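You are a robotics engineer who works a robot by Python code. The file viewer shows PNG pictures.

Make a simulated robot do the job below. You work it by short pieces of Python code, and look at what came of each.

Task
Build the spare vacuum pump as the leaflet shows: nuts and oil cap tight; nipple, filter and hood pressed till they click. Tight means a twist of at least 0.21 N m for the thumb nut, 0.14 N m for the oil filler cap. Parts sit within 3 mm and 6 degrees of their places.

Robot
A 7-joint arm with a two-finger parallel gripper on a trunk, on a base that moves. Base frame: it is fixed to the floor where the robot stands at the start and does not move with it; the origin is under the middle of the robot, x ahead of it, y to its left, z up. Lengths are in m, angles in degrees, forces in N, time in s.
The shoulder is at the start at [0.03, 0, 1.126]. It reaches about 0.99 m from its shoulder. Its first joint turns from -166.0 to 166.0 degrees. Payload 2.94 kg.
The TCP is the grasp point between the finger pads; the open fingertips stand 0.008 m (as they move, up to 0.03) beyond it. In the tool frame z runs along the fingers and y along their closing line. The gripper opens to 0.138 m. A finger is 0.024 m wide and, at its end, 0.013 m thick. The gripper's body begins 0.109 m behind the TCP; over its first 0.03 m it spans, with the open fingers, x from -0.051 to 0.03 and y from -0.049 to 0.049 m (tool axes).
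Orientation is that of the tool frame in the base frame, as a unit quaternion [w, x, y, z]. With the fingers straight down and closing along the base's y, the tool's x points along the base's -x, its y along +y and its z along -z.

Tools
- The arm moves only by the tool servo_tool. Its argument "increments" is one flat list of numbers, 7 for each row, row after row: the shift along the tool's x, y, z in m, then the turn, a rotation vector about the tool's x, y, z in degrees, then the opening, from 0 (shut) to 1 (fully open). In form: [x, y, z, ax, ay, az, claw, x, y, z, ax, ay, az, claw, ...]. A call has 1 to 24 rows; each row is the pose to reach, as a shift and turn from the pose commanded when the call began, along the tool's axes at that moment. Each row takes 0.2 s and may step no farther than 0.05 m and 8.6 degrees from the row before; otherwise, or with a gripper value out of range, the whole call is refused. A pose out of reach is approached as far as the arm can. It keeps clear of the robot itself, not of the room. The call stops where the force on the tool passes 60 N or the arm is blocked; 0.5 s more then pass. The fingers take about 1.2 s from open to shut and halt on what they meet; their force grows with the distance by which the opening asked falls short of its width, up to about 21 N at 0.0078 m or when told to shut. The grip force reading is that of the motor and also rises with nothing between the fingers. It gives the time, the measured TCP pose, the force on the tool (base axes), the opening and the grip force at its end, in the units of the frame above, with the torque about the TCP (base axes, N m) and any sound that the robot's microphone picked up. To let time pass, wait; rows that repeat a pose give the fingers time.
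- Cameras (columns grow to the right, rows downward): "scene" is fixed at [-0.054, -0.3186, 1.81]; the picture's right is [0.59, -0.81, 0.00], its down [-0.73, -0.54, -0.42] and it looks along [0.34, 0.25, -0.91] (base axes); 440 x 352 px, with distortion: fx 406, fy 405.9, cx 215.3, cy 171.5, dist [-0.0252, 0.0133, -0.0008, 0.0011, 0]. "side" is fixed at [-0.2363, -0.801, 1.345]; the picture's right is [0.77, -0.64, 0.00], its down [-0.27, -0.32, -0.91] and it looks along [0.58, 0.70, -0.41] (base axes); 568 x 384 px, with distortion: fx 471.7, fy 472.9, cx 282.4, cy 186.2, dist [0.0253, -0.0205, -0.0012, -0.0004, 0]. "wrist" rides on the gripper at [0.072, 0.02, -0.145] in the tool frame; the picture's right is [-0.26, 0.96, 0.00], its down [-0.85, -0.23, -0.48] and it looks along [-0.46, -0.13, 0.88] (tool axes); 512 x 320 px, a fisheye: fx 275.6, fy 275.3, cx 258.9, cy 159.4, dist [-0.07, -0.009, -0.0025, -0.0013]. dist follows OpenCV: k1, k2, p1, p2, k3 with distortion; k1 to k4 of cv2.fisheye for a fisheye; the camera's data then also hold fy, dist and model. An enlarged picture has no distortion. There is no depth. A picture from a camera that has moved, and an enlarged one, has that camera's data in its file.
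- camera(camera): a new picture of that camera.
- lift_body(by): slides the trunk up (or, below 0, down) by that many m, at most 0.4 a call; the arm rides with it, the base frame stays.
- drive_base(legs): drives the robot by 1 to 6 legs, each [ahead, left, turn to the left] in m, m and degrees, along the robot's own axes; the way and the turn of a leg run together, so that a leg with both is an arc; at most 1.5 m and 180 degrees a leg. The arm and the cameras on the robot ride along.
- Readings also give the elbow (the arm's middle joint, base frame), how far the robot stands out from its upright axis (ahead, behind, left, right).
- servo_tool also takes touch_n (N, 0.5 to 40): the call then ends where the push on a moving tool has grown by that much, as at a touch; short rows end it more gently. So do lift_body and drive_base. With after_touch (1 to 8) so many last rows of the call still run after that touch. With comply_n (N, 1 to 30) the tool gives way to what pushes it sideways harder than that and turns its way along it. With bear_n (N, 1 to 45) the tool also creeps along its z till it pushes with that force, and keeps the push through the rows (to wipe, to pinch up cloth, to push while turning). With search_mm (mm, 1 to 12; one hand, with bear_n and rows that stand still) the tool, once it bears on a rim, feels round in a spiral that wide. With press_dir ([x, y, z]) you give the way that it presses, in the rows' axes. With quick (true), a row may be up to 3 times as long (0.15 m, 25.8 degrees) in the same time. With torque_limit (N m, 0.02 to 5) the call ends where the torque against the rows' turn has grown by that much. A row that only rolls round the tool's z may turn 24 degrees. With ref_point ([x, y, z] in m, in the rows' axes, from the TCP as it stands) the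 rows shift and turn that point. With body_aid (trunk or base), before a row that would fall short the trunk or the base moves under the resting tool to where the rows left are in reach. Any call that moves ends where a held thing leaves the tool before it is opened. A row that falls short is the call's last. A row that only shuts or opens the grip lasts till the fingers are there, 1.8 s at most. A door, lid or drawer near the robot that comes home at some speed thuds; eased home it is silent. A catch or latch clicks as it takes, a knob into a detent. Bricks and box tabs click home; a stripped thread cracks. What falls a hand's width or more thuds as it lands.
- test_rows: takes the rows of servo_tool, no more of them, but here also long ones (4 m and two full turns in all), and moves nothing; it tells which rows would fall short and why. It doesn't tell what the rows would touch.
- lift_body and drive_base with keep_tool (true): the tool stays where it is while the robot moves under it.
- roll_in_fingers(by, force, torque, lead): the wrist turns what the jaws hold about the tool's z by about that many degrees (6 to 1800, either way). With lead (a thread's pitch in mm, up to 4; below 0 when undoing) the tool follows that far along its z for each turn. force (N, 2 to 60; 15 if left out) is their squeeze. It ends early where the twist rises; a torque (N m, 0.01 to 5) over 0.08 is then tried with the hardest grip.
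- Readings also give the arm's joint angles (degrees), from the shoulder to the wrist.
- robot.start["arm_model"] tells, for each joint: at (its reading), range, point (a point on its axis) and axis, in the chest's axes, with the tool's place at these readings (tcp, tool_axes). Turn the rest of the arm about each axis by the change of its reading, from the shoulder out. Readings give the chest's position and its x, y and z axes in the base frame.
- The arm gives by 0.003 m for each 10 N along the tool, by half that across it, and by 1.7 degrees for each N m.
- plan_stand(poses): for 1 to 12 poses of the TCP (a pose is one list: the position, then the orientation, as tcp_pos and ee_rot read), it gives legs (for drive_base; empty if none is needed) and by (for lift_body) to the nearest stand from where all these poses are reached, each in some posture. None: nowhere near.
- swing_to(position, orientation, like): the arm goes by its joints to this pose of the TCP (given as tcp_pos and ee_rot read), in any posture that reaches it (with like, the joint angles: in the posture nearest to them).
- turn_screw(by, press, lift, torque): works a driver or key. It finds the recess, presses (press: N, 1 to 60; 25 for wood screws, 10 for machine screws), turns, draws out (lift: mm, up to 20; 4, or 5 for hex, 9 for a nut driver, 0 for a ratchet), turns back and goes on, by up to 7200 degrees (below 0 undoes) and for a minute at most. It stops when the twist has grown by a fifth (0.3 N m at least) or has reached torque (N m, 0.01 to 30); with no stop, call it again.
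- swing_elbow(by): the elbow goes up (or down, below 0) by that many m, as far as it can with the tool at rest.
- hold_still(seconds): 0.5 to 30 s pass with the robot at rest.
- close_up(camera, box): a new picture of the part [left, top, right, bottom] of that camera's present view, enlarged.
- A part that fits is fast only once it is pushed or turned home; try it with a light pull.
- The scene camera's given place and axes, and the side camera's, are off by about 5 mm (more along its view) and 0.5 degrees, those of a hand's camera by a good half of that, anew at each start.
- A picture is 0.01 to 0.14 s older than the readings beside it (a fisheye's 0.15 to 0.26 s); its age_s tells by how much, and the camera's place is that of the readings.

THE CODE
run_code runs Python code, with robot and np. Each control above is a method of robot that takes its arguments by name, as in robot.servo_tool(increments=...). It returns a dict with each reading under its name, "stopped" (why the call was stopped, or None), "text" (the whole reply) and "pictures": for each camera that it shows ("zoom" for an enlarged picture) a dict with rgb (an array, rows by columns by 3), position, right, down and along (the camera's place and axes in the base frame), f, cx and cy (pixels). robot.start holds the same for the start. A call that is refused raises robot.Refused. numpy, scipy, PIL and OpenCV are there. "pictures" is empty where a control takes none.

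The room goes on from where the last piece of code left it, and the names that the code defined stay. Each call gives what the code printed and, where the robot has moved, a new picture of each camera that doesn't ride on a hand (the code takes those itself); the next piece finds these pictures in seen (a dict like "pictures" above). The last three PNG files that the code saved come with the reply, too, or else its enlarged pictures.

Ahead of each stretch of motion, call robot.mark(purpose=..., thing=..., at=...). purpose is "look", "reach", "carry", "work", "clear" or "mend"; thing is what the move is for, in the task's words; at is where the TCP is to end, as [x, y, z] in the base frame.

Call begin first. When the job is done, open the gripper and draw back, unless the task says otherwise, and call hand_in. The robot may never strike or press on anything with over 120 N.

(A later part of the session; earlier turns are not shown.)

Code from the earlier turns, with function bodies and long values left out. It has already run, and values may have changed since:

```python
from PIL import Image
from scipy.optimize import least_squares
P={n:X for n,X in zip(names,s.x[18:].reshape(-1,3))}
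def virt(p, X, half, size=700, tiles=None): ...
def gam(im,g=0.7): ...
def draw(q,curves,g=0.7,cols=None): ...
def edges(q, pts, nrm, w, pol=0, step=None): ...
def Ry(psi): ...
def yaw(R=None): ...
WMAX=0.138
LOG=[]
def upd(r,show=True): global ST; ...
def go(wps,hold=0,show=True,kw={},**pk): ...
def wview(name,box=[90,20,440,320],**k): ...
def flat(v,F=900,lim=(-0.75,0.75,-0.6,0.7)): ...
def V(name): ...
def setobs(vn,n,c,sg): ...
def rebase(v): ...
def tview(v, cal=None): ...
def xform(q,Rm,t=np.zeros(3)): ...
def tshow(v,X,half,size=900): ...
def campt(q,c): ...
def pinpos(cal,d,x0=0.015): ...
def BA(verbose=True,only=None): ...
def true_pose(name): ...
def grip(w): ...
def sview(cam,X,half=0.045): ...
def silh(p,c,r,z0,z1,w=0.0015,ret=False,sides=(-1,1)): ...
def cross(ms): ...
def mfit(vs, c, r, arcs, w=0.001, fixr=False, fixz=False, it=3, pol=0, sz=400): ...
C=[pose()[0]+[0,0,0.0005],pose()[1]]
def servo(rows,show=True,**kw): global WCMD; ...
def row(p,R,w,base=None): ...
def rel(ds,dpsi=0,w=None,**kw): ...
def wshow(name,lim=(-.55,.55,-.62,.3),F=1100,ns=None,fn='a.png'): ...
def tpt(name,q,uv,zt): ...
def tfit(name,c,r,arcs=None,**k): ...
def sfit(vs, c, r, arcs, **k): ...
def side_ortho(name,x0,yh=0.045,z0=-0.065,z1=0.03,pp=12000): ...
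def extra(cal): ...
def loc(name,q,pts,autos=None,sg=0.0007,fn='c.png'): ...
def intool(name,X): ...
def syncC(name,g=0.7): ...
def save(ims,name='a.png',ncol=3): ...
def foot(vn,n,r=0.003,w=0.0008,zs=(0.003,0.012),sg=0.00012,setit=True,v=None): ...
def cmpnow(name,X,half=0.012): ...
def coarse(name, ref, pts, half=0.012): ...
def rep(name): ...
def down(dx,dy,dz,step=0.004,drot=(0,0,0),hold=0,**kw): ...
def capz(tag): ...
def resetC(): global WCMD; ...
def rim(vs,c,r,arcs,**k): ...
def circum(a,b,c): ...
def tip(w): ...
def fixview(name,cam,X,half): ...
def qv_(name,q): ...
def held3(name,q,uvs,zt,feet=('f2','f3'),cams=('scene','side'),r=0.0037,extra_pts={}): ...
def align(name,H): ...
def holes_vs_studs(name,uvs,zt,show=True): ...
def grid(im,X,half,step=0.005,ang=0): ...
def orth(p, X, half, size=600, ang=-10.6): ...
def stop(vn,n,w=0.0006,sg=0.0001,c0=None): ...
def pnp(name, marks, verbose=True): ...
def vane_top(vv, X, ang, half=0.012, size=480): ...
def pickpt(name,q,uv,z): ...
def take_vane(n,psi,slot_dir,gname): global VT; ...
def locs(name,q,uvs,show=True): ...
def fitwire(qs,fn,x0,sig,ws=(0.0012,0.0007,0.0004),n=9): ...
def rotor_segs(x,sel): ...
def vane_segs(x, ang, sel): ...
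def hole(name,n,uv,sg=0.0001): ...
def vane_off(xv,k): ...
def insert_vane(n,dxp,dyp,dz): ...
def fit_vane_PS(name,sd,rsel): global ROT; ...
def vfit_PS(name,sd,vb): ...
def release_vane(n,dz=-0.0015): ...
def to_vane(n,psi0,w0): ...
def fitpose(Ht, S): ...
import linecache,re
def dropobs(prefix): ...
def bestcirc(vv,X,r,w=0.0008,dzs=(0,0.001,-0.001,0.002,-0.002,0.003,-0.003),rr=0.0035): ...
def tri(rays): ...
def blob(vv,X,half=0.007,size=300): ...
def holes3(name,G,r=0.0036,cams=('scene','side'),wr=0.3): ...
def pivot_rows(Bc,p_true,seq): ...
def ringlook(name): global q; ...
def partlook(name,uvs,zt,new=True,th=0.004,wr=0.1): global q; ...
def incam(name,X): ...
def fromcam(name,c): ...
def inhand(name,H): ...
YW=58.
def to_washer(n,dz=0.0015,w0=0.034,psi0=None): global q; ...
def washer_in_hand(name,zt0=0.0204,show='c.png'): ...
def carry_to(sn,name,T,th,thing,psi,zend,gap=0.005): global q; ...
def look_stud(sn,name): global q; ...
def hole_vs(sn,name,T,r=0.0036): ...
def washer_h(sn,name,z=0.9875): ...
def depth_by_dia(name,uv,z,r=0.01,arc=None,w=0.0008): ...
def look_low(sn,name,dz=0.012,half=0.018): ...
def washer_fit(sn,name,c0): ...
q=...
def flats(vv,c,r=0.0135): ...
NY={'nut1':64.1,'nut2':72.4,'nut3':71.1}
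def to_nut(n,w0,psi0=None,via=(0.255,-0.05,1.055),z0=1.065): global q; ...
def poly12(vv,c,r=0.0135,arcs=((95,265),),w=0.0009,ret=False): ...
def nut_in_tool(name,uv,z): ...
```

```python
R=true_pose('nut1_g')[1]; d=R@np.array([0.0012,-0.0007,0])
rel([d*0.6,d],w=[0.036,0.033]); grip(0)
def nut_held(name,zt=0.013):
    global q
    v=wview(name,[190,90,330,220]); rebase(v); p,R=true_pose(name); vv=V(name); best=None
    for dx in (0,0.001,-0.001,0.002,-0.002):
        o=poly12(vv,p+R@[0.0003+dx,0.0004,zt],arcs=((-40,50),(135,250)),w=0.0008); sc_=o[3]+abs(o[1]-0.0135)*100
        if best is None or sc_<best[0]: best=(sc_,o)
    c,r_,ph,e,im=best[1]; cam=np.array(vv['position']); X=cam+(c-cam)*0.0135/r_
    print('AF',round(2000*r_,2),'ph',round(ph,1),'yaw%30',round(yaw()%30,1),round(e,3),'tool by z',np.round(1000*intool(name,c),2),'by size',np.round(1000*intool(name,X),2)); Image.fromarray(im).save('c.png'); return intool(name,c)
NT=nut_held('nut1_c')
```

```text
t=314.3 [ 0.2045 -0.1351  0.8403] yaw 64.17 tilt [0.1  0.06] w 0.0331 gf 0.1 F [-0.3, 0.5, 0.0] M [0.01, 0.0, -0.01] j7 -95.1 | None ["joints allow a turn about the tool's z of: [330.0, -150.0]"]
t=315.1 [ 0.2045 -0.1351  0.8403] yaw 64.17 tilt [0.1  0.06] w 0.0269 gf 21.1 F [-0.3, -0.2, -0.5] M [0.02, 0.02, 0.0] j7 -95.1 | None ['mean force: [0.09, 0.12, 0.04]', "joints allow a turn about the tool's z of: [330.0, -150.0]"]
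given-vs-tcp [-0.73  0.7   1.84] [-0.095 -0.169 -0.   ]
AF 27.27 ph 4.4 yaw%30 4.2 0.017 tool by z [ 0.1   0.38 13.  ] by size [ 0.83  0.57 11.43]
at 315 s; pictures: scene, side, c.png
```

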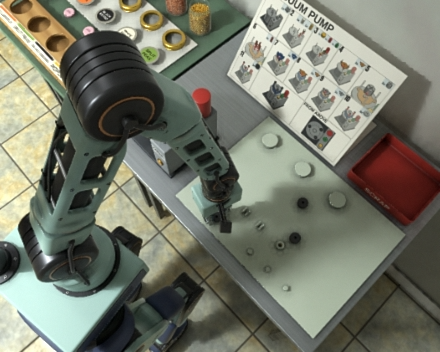

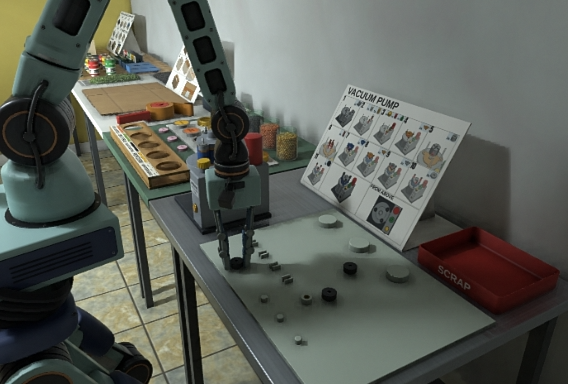

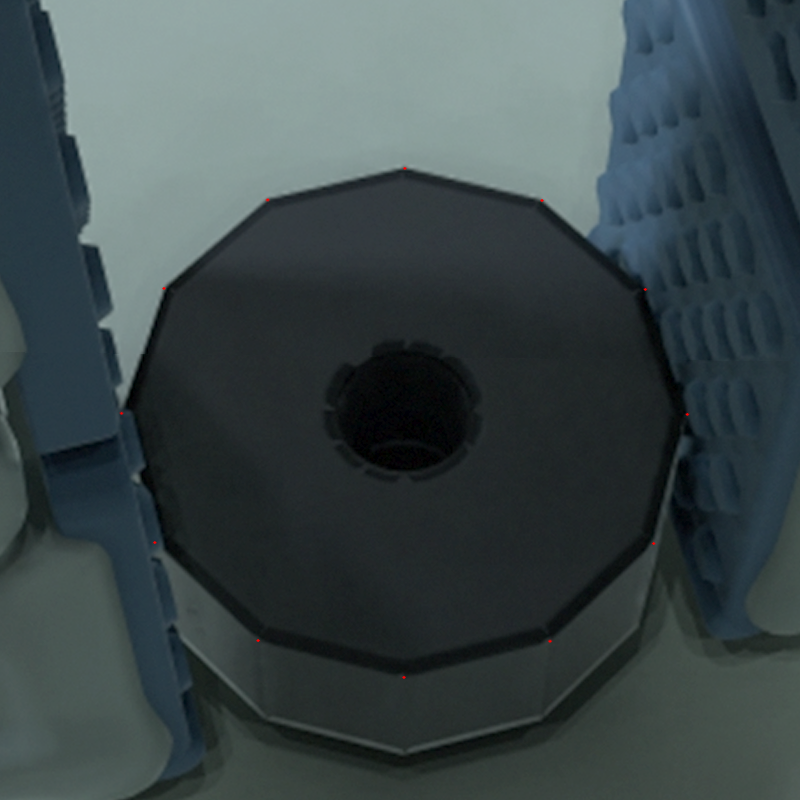

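```python
NT=np.array([0.0004,0.00045,0.0123])
def carry_nut(sn,name,T,psi=YW,gap=0.005):
    S=P[sn]; tg=S-Ry(psi)@np.array([T[0],T[1],0]); zh=S[2]+T[2]+0.0162+gap; p=C[0].copy()
    robot.mark(purpose='carry',thing='thumb nut',at=[float(tg[0]),float(tg[1]),float(zh-gap-0.005)])
    u=(tg-p)*[1,1,0]; L=np.linalg.norm(u); u/=L
    mid=p+u*max(0.04,(-0.09-p[1])/u[1])
    go([([p[0],p[1],0.90],yaw(),0),([mid[0],mid[1],1.075],None,0),([tg[0],tg[1],1.075],psi,0),([tg[0],tg[1],zh],psi,0)],rad=0.05,hold=2)
    look_nut(sn,name)
def look_nut(sn,name,dz=0.006):
    global q
    S=P[sn]+[0,0,dz]
    v=wview(name,[100,0,420,260]); rebase(v); q=flat(v,1100,(-.7,.7,-.65,.45))
    fixview(name+'side','side',S,0.035); fixview(name+'scene','scene',S,0.035)
    save([gam(virt(V(name+k),S,0.026,660)['rgb'],0.6) for k in ('side','scene','')],'b.png',3)
carry_nut('s1','nut1_h',NT)
H,d=hole_vs('s1','nut1_h',NT,r=0.0033)
```

```text
t=319.2 [0.3454 0.1946 1.0313] yaw 57.90 tilt [ 0.21 -0.15] w 0.0268 gf 21.1 F [0.3, 0.3, -1.1] M [0.0, 0.01, 0.01] j7 -26.8 | None ['mean force: [0.05, -0.25, -0.47]', "joints allow a turn about the tool's z of: [210.0, -190.0]"]
   meas-cmd [ 0.52  1.59 -1.92] [-0.14 -0.21 -0.1 ]
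given-vs-tcp [1.33 0.36 2.08] [-0.184  0.046  0.044]
[ 346.1   194.06 1020.05] [1.56, 0.11, 0.12]
hole [0.3461 0.1941 1.0201] to stud mm [ -1.81  -1.16 -20.34]
at 319 s; pictures: scene, side, b.png, c.png
```

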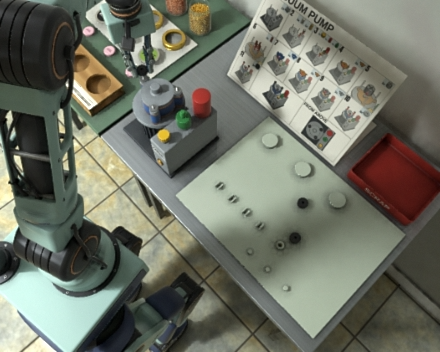

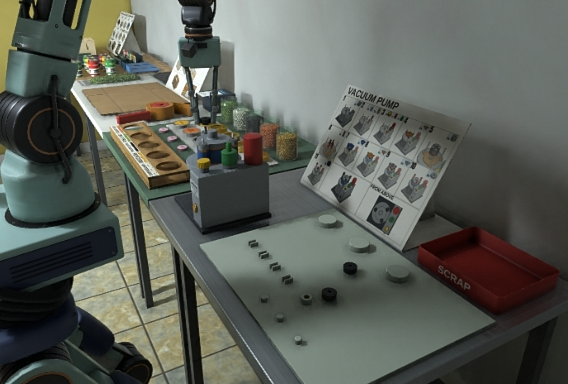

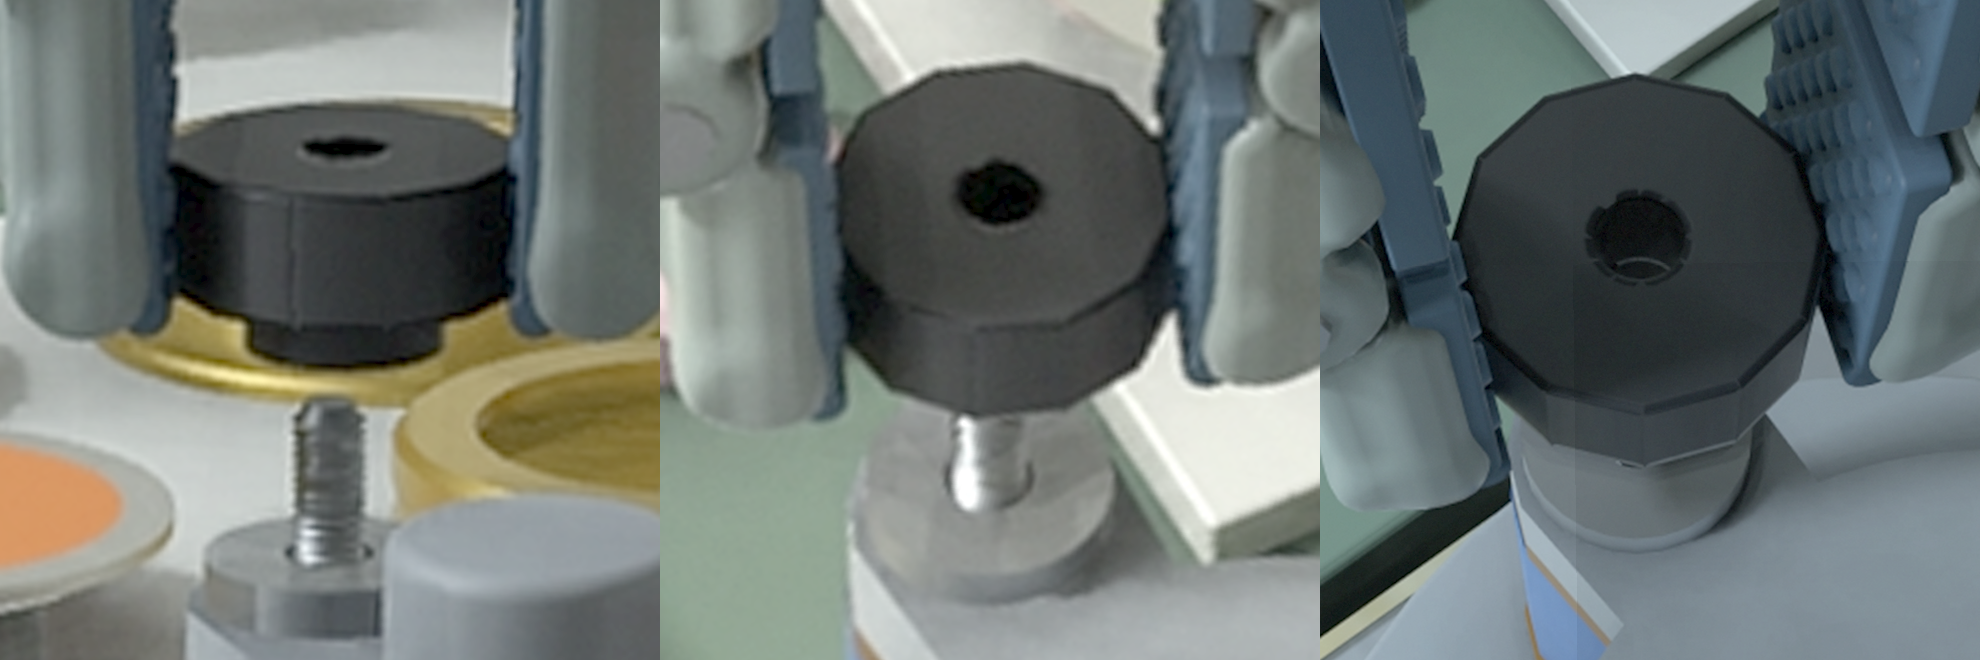

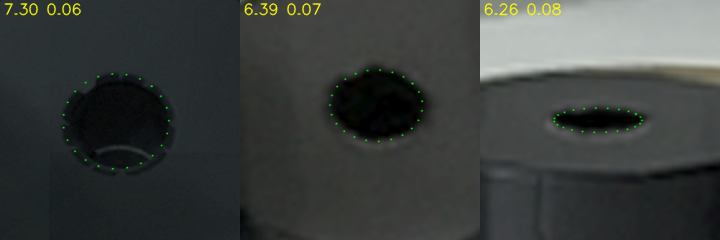

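```python
r=rel([[-0.0012,-0.0007,-0.0012],[-0.0015,-0.0009,-0.003],[-0.0015,-0.0009,-0.006],[-0.0015,-0.0009,-0.009],[-0.0015,-0.0009,-0.012],[-0.0015,-0.0009,-0.015],[-0.0015,-0.0009,-0.018]],touch_n=3)
look_nut('s1','nut1_t'); H,d=hole_vs('s1','nut1_t',NT,r=0.0033)
```

```text
t=320.6 [0.3437 0.1945 1.0274] yaw 57.90 tilt [ 0.11 -0.2 ] w 0.0268 gf 20.9 F [-0.6, 0.3, -0.3] M [0.0, 0.02, 0.02] j7 -26.6 | stopped in row 4: the force on the tool changed by as much as was asked; the commanded pose now lies on the row's line, as far along as the tool got ["joints allow a turn about the tool's z of: [210.0, -190.0]", "stopped in row 4: the force on the tool changed by as much as was asked; the commanded pose now lies on the row's line, as far along as the tool got"]
given-vs-tcp [ 1.48 -0.58  0.83] [-0.162 -0.069  0.148]
[ 344.38  193.84 1015.27] [1.32, 0.02, 0.03]
hole [0.3444 0.1938 1.0153] to stud mm [ -0.1   -0.94 -15.55]
at 321 s; pictures: scene, side, b.png, c.png
```

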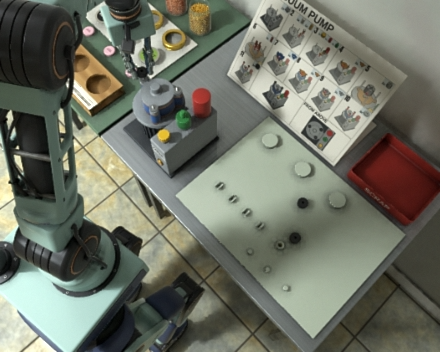

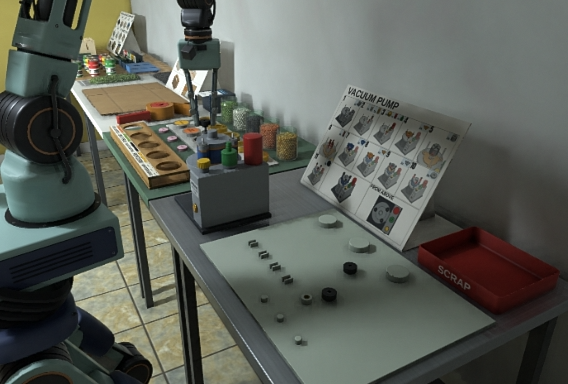

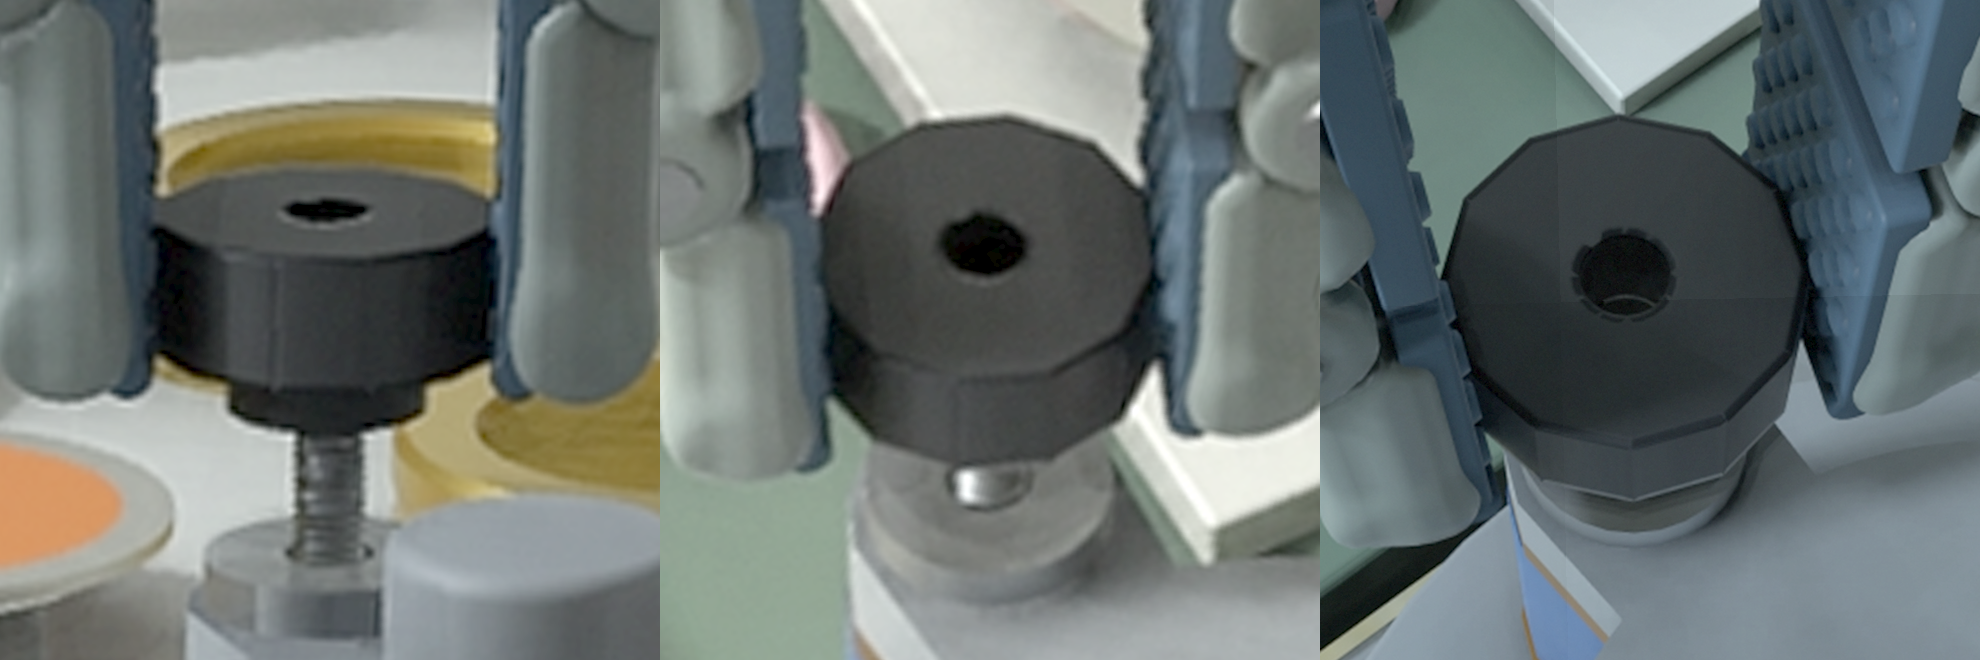

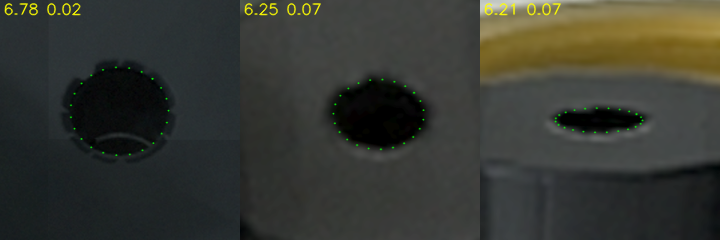

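```python
dd=np.array([-0.0001,-0.0008,0])
r=rel([dd*min(1,(i+1)/4) for i in range(9)],bear_n=3)
look_nut('s1','nut1_t2'); H,d=hole_vs('s1','nut1_t2',NT,r=0.0033)
```

```text
t=322.6 [0.3445 0.1939 1.0205] yaw 57.90 tilt [ 0.21 -0.15] w 0.0259 gf 20.7 F [-0.8, 0.8, -0.8] M [0.04, 0.02, 0.02] j7 -26.4 | None ['mean force: [-0.45, -0.09, 0.17]', "joints allow a turn about the tool's z of: [210.0, -190.0]"]
given-vs-tcp [ 0.63  0.86 -0.12] [-0.215  0.016  0.046]
[ 344.47  192.64 1008.13] [0.99, 0.01, 0.02]
hole [0.3445 0.1926 1.0081] to stud mm [-0.19  0.27 -8.41]
at 323 s; pictures: scene, side, b.png, c.png
```

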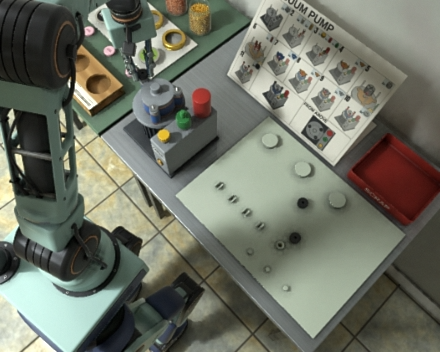

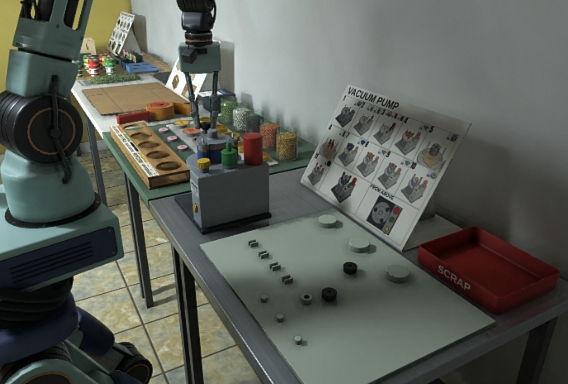

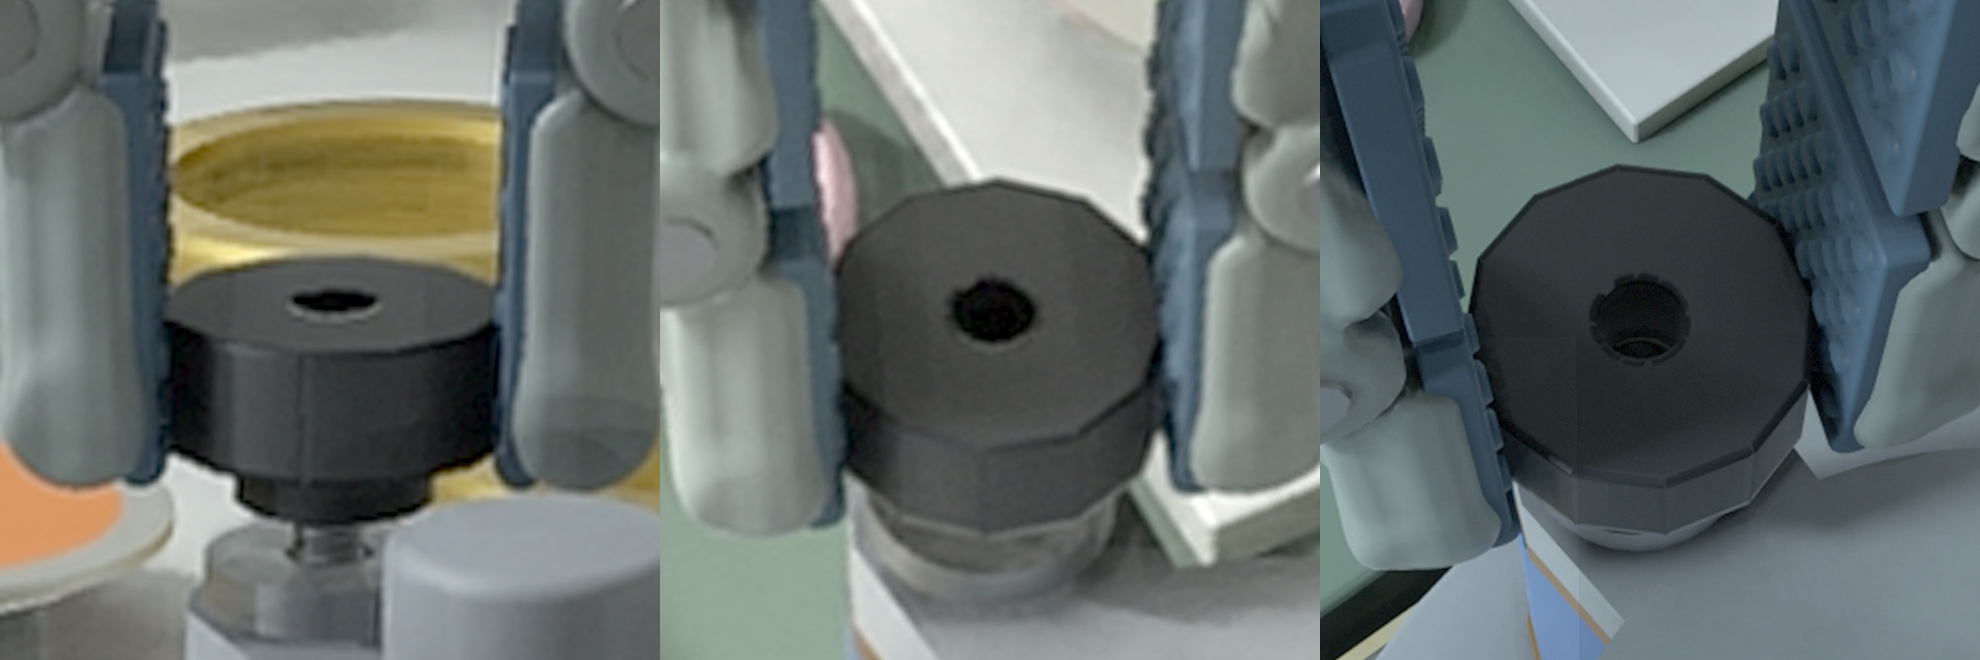

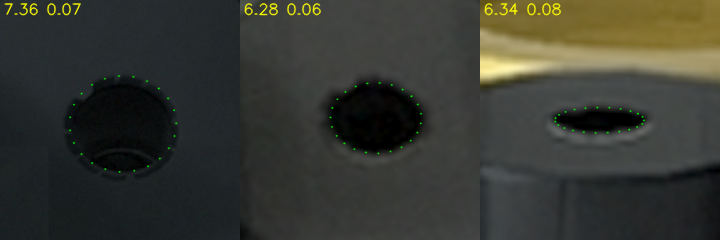

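```python
robot.mark(purpose='work',thing='thumb nut',at=[0.3445,0.193,1.016])
def ramp(total,vmax=23.,acc=9.):
    s=np.sign(total); T=abs(total); n=1
    while True:
        v=np.array([min(vmax,acc*(i+1),acc*(n-i)) for i in range(n)])
        if v.sum()>=T: break
        n+=1
    return s*np.cumsum(v*T/v.sum())
r=servo([[0,0,0,0,0,a,0] for a in ramp(180)],bear_n=3,torque_limit=0.15)
look_nut('s1','nut1_r1'); H,d=hole_vs('s1','nut1_r1',NT,r=0.0033)
```

```text
t=325.1 [0.3428 0.1921 1.0195] yaw -122.36 tilt [-0.1  -0.06] w 0.0259 gf 20.8 F [-0.9, -3.6, 2.2] M [-0.16, 0.15, 0.03] j7 142.9 | None ["joints allow a turn about the tool's z of: [80.0, -360.0]"]
given-vs-tcp [ 0.13 -1.12 -0.15] [ 0.047 -0.041  0.259]
[ 344.1   192.92 1006.77] [0.89, 0.04, 0.04]
hole [0.3441 0.1929 1.0068] to stud mm [ 0.18 -0.01 -7.06]
at 325 s; pictures: scene, side, b.png, c.png
```

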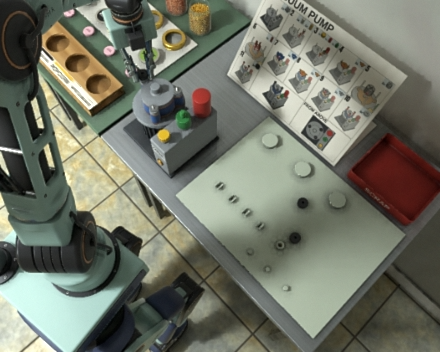

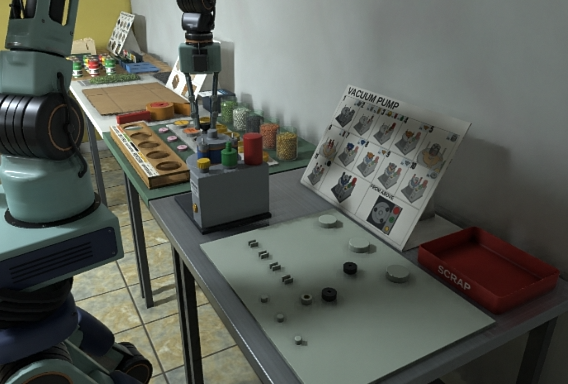

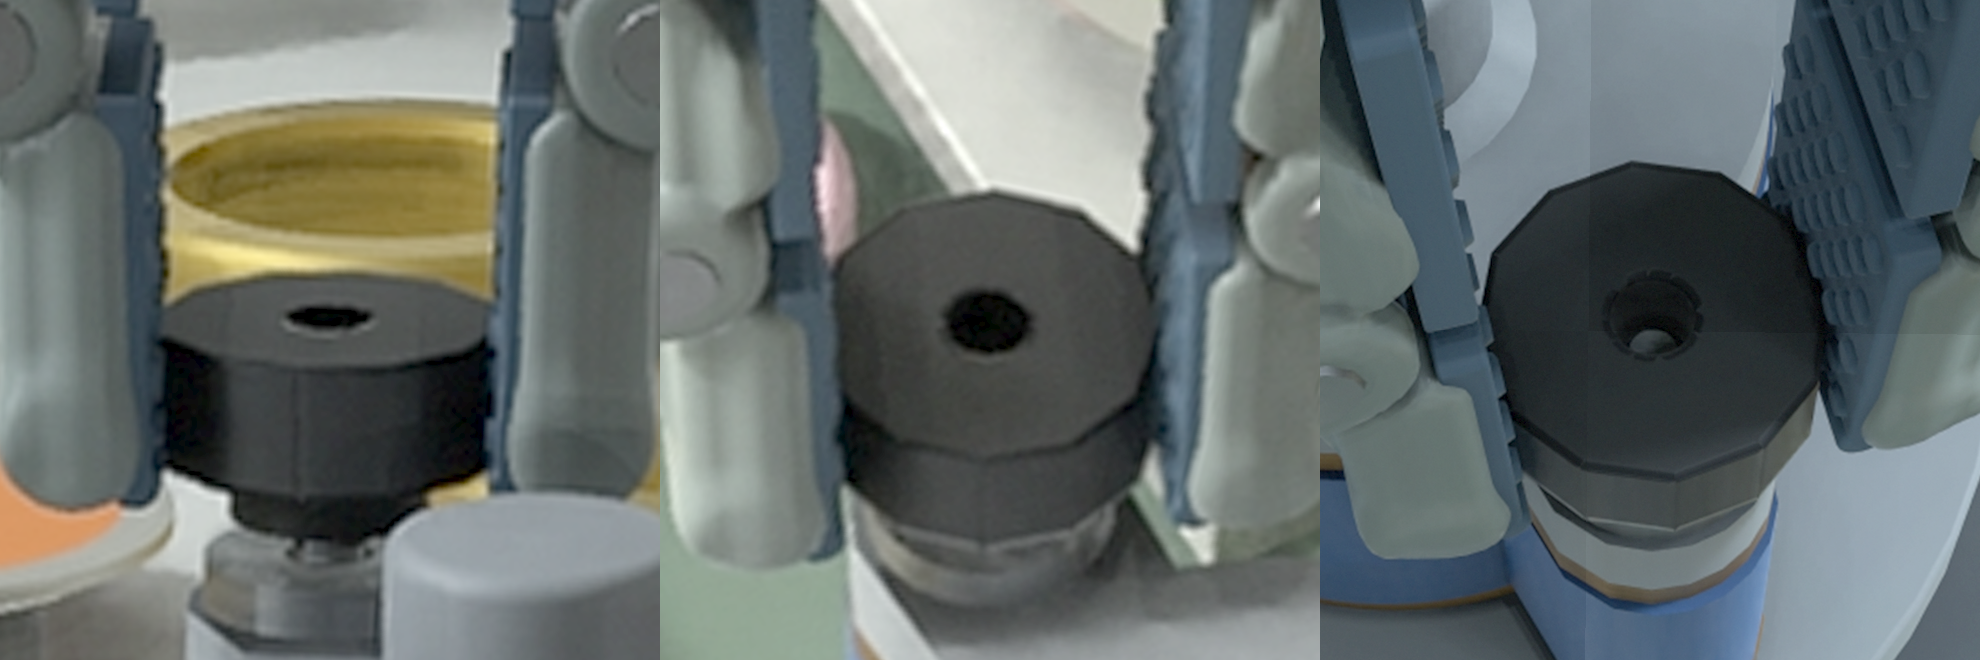

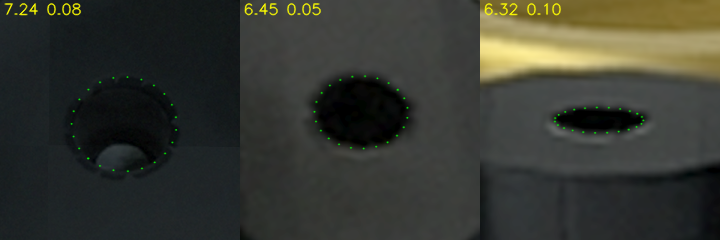

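```python
def back_rows(a,w=0.035):
    o=w/WMAX
    return [[0,0,0,0,0,0,o]]+[[0,0,0,0,0,-x,o] for x in ramp(a)]+[[0,0,0,0,0,-a,0]]
t_=robot.test_rows(increments=[float(x) for rw in back_rows(300) for x in rw]); print(t_['text'])
```

```text
every row is in reach
at 325 s; pictures: scene, side
```

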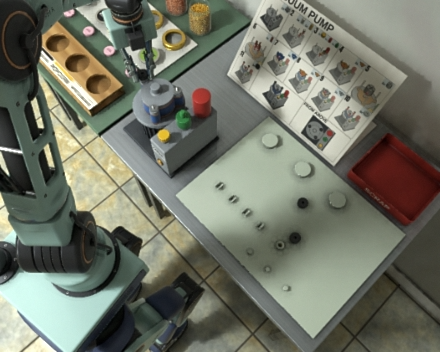

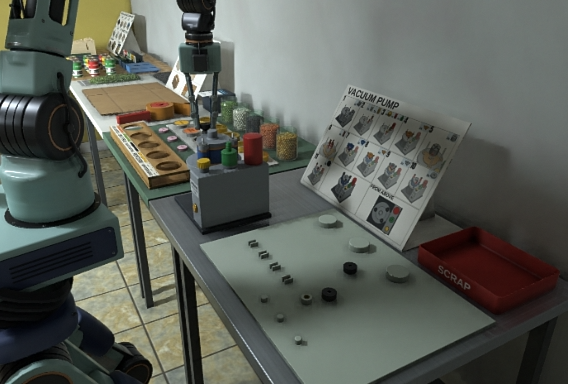

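```python
def back(a,w=0.035):
    o=w/WMAX
    return servo([[0,0,0,0,0,0,o]]+[[0,0,0,0,0,-x,o] for x in ramp(a)]+[[0,0,0,0,0,-a,o],[0,0,0,0,0,-a,0]])
def fwd(a,tl=0.12,bn=2):
    return servo([[0,0,0,0,0,x,0] for x in ramp(a)],bear_n=bn,torque_limit=tl)
r=back(300)
if not r['stopped']:
    r=fwd(300)
look_nut('s1','nut1_r2'); H,d=hole_vs('s1','nut1_r2',NT,r=0.0033)
```

```text
t=329.9 [0.3447 0.1924 1.0192] yaw 178.17 tilt [ 0.23 -0.12] w 0.0274 gf 21.1 F [0.8, -1.4, -0.5] M [-0.04, 0.03, -0.01] j7 -138.2 | None ['mean force: [0.38, -0.2, -0.21]', "joints allow a turn about the tool's z of: [360.0, -70.0]"]
t=333.6 [0.3437 0.1922 1.0176] yaw -122.10 tilt [0. 0.] w 0.0274 gf 21.5 F [-0.2, -0.4, -0.8] M [0.07, 0.02, -0.04] j7 142.4 | None ["joints allow a turn about the tool's z of: [80.0, -360.0]"]
given-vs-tcp [0.9  0.48 1.3 ] [0.039 0.009 0.047]
[ 344.04  192.73 1006.1 ] [1.22, 0.04, 0.03]
hole [0.344  0.1927 1.0061] to stud mm [ 0.24  0.18 -6.38]
at 334 s; pictures: scene, side, b.png, c.png
```

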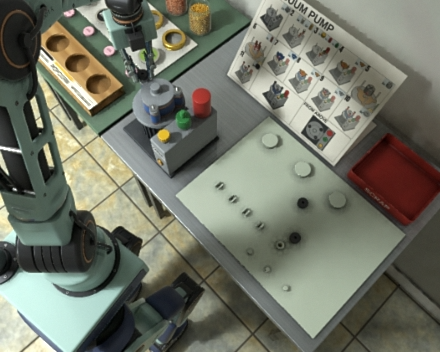

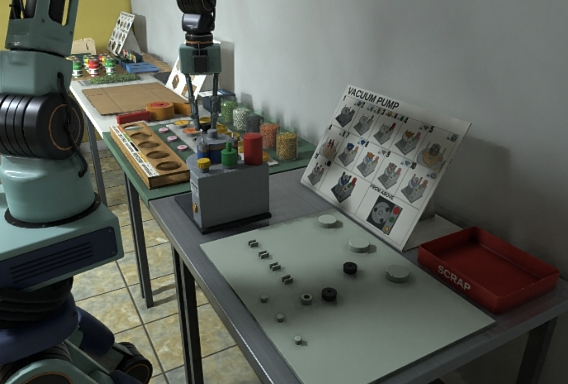

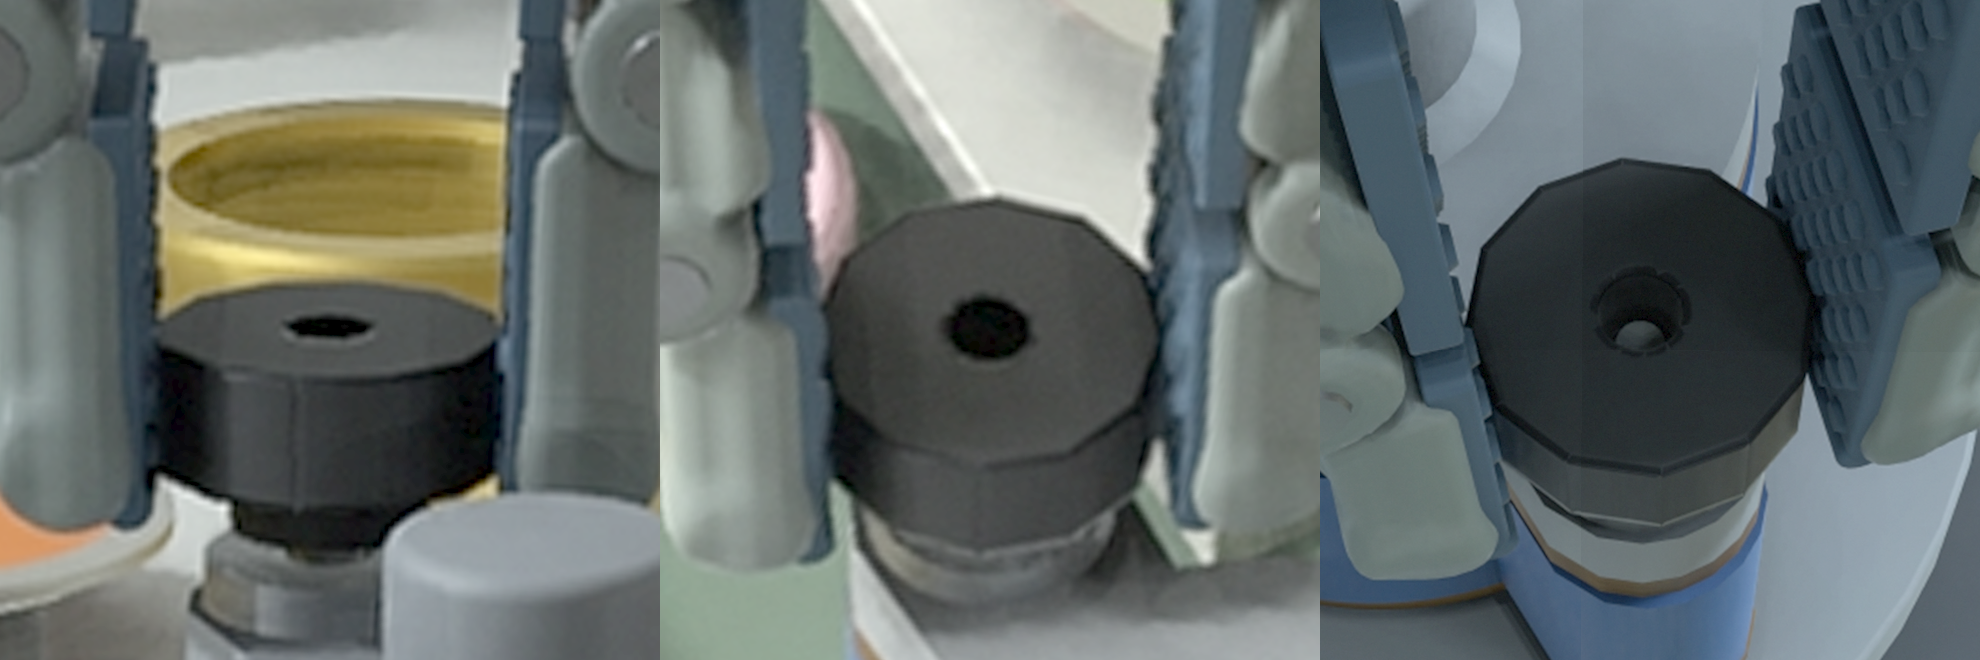

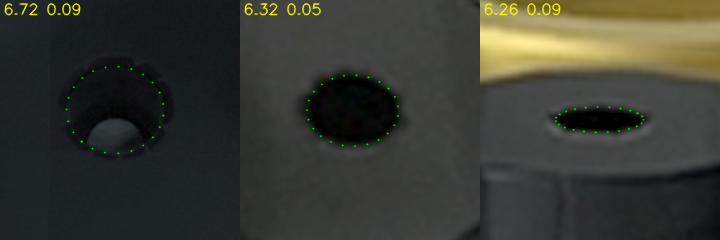

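```python
for k in range(2):
    r=back(300)
    if r['stopped']: break
    r=fwd(300)
    look_nut('s1','nut1_r%d'%(k+3)); H,d=hole_vs('s1','nut1_r%d'%(k+3),NT,r=0.0033)
    if r['stopped'] or H[2]<1.0047: break
```

```text
t=338.0 [0.3445 0.1933 1.0169] yaw 177.82 tilt [ 0.11 -0.12] w 0.0279 gf 20.9 F [0.3, -1.5, 0.4] M [-0.05, -0.02, 0.0] j7 -138.2 | None ['mean force: [0.05, -0.85, -0.23]', "joints allow a turn about the tool's z of: [360.0, -70.0]"]
t=341.7 [0.3448 0.1927 1.0163] yaw -122.10 tilt [-0.1  -0.06] w 0.028 gf 20.9 F [0.1, 0.5, 2.4] M [0.04, 0.1, 0.02] j7 142.0 | None ["joints allow a turn about the tool's z of: [80.0, -360.0]"]
given-vs-tcp [-0.75  0.14  0.05] [ 0.041 -0.017  0.104]
[ 344.17  192.8  1005.14] [1.86, 0.08, 0.07]
hole [0.3442 0.1928 1.0051] to stud mm [ 0.11  0.11 -5.42]
t=346.1 [0.3453 0.192  1.0155] yaw 178.17 tilt [0.   0.11] w 0.0261 gf 20.9 F [-0.1, -1.6, 0.2] M [0.03, -0.03, 0.0] j7 -138.5 | None ['mean force: [0.51, -0.3, 0.1]', "joints allow a turn about the tool's z of: [360.0, -70.0]"]
t=349.7 [0.3449 0.1933 1.0132] yaw -122.00 tilt [-0.1  -0.06] w 0.0261 gf 20.6 F [-2.3, -0.9, 2.3] M [0.07, 0.16, 0.02] j7 141.5 | None ["joints allow a turn about the tool's z of: [80.0, -360.0]"]
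given-vs-tcp [0.74 1.14 0.85] [0.032 0.053 0.249]
[ 343.94  192.48 1004.42] [3.24, 0.09, 0.08]
hole [0.3439 0.1925 1.0044] to stud mm [ 0.35  0.43 -4.7 ]
at 350 s; pictures: scene, side, b.png, c.png
```

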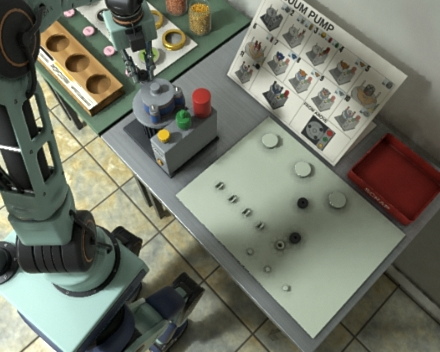

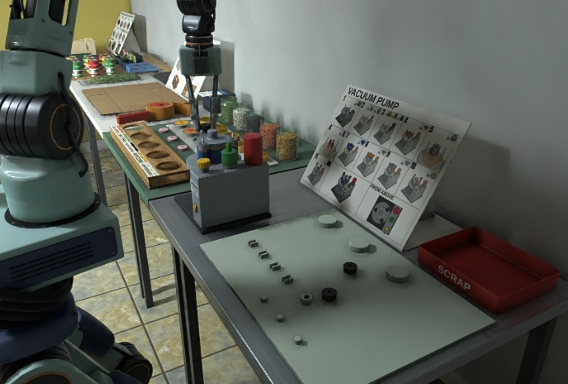

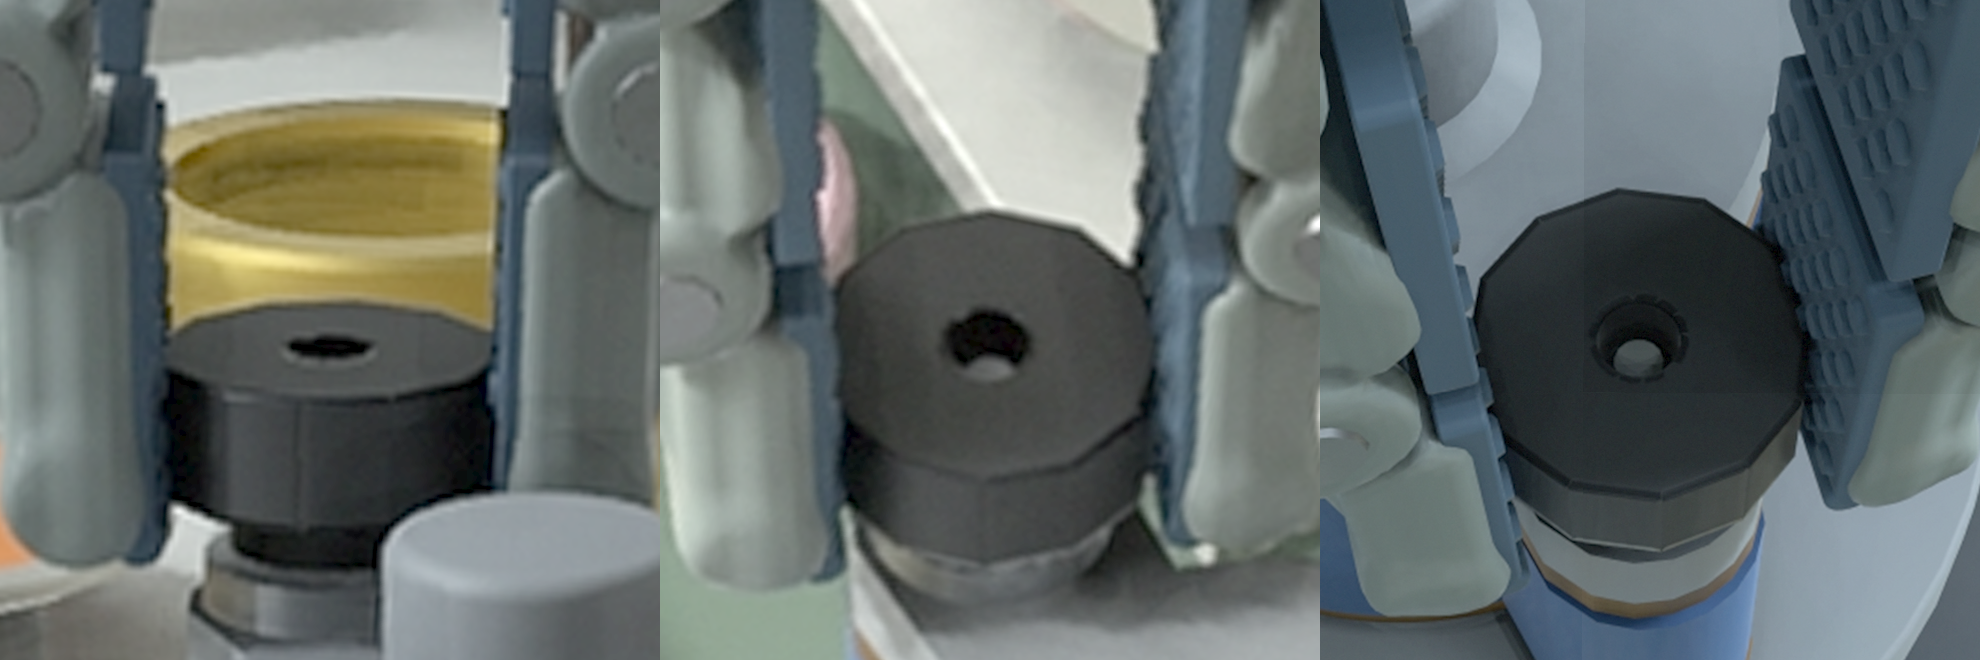

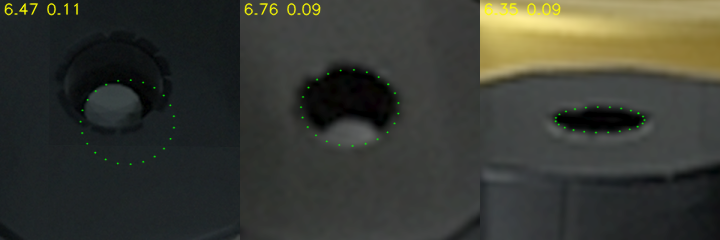

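```python
def back_open(a,up=0.0,w=0.035):
    o=w/WMAX
    return servo([[0,0,0,0,0,0,o]]+[[0,0,-up,0,0,-x,o] for x in ramp(a,acc=8.)])
r=back_open(240,up=0.002)
r=upd(robot.roll_in_fingers(by=600,force=15,torque=0.3,lead=1.0)); print(r['text']); resetC()
look_nut('s1','nut1_f')
```

```text
t=353.2 [0.3454 0.193  1.0156] yaw 118.15 tilt [0.16 0.04] w 0.035 gf 0.0 F [0.0, -0.1, -0.6] M [0.02, 0.01, -0.04] j7 -83.6 | None ["joints allow a turn about the tool's z of: [320.0, -130.0]"]
t=379.6 [0.3446 0.1918 1.0129] yaw -74.31 tilt [-0.02 -0.41] w 0.0419 gf 0.0 F [0.0, -0.7, 0.9] M [0.02, 0.01, -0.01] j7 85.1 | the twist at the wrist rose to the torque asked for ['mean force: [0.07, -0.05, -0.14]', 'fingers rolled: 419.0', 'strokes: 4', 'stopped: the twist at the wrist rose to the torque asked for']
clock: 379.6
tcp_pos: [0.3446, 0.1918, 1.0129]
ee_rot: [0.002, 0.604, 0.797, -0.003]
wrist_force: [0.0, -0.7, 0.9]
mean force: [0.07, -0.05, -0.14]
moment: [0.02, 0.01, -0.01]
gripper_width: 0.0419
grip_force: 0.0
joint angles: [-56.3, 23.3, -38.7, 105.1, 16.6, 57.5, 85.1]
elbow: [0.0369, 0.1319, 1.4467]
trunk travel left (down, up): [-0.346, 0.108]
robot x, y, heading: [-0.1032, 0.0012, -0.2]
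stands out: [0.5, 0.283, 0.292, 0.283]
chest position: [-0.1015, 0.0003, 1.1265]
chest axes: [[1.0, 0.0, 0.0], [0.0, 1.0, 0.0], [0.0, 0.0, 1.0]]
fingers rolled: 419.0
strokes: 4
stopped: the twist at the wrist rose to the torque asked for
given-vs-tcp [-0.98  0.6  -1.26] [ 0.028 -0.025  0.158]
at 380 s; pictures: scene, side, b.png
```

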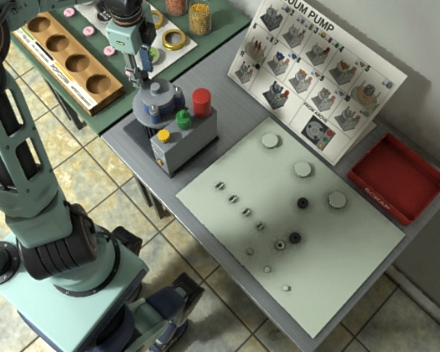

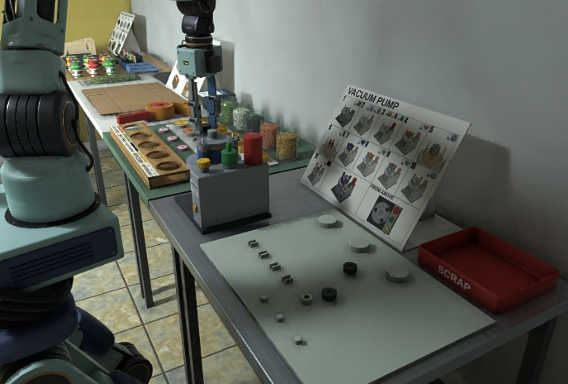

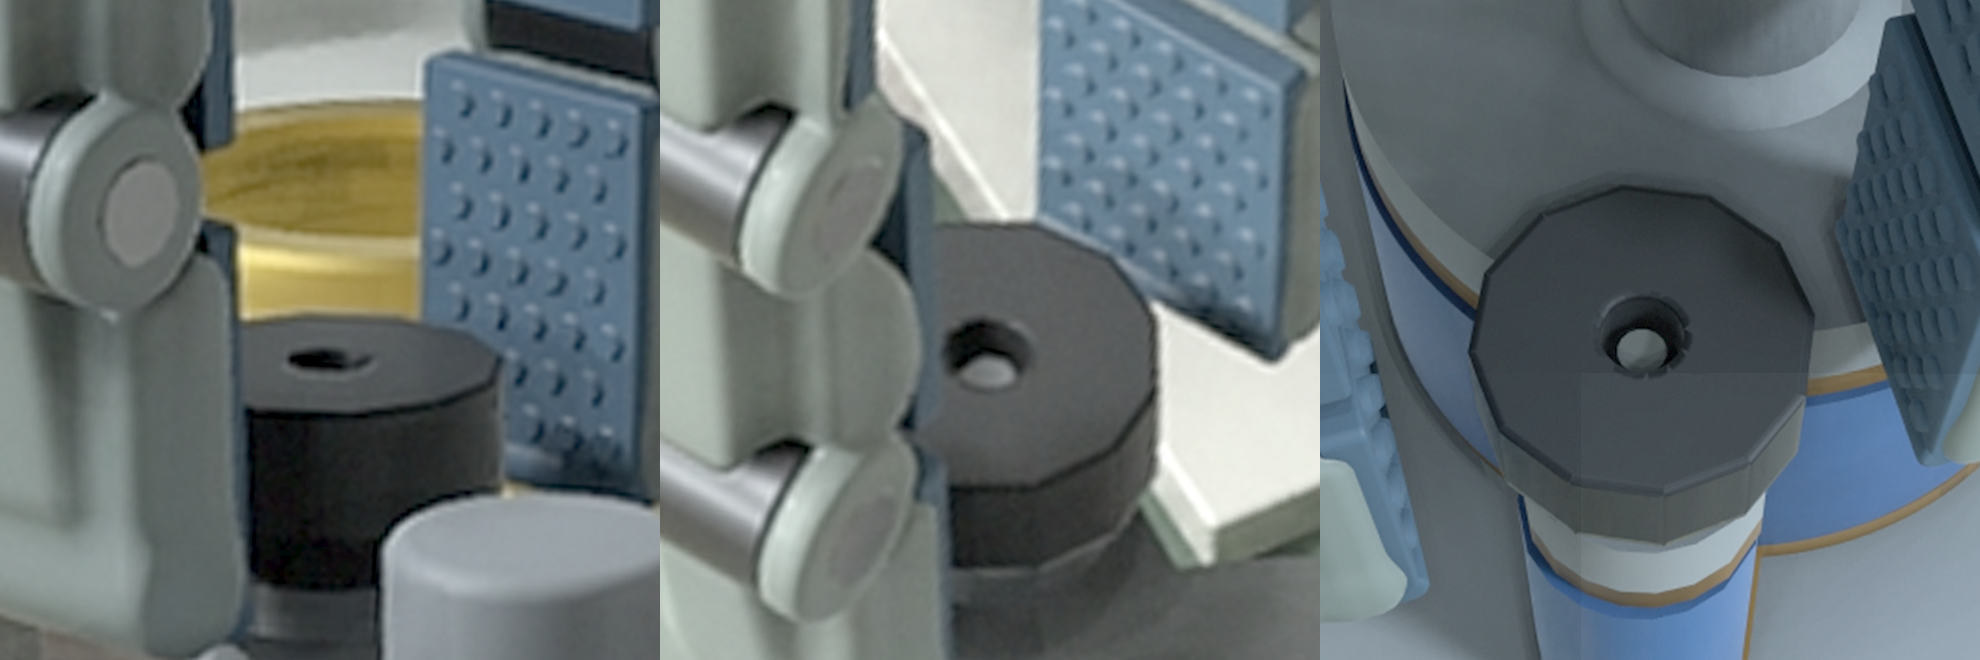

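```python
NY['nut3']=11.1; NY['nut2']=12.4
robot.mark(purpose='clear',thing='thumb nut',at=[0.345,0.192,1.065])
to_nut('nut3',0.0419,via=(0.295,-0.10,1.055))
S=P['s1']-[0,0,0.006]
save([gam(virt(sview('side',S,0.03),S,0.022,650)['rgb'],0.6),gam(virt(sview('scene',S,0.03),S,0.022,650)['rgb'],0.6)],'b.png',2)
```

```text
t=384.1 [ 0.2757 -0.3229  0.8421] yaw 11.02 tilt [-0.13  0.1 ] w 0.0387 gf 0.1 F [-0.1, 0.5, -0.4] M [0.0, 0.0, -0.01] j7 -79.7 | None ['mean force: [0.44, 0.21, 0.14]', "joints allow a turn about the tool's z of: [280.0, -170.0]"]
   meas-cmd [ 0.54  1.19 -0.11] [ 0.1   0.13 -0.08]
given-vs-tcp [-1.06 -1.45 -0.17] [ 0.059 -0.022  0.232]
at 384 s; pictures: scene, side, a.png, b.png
```

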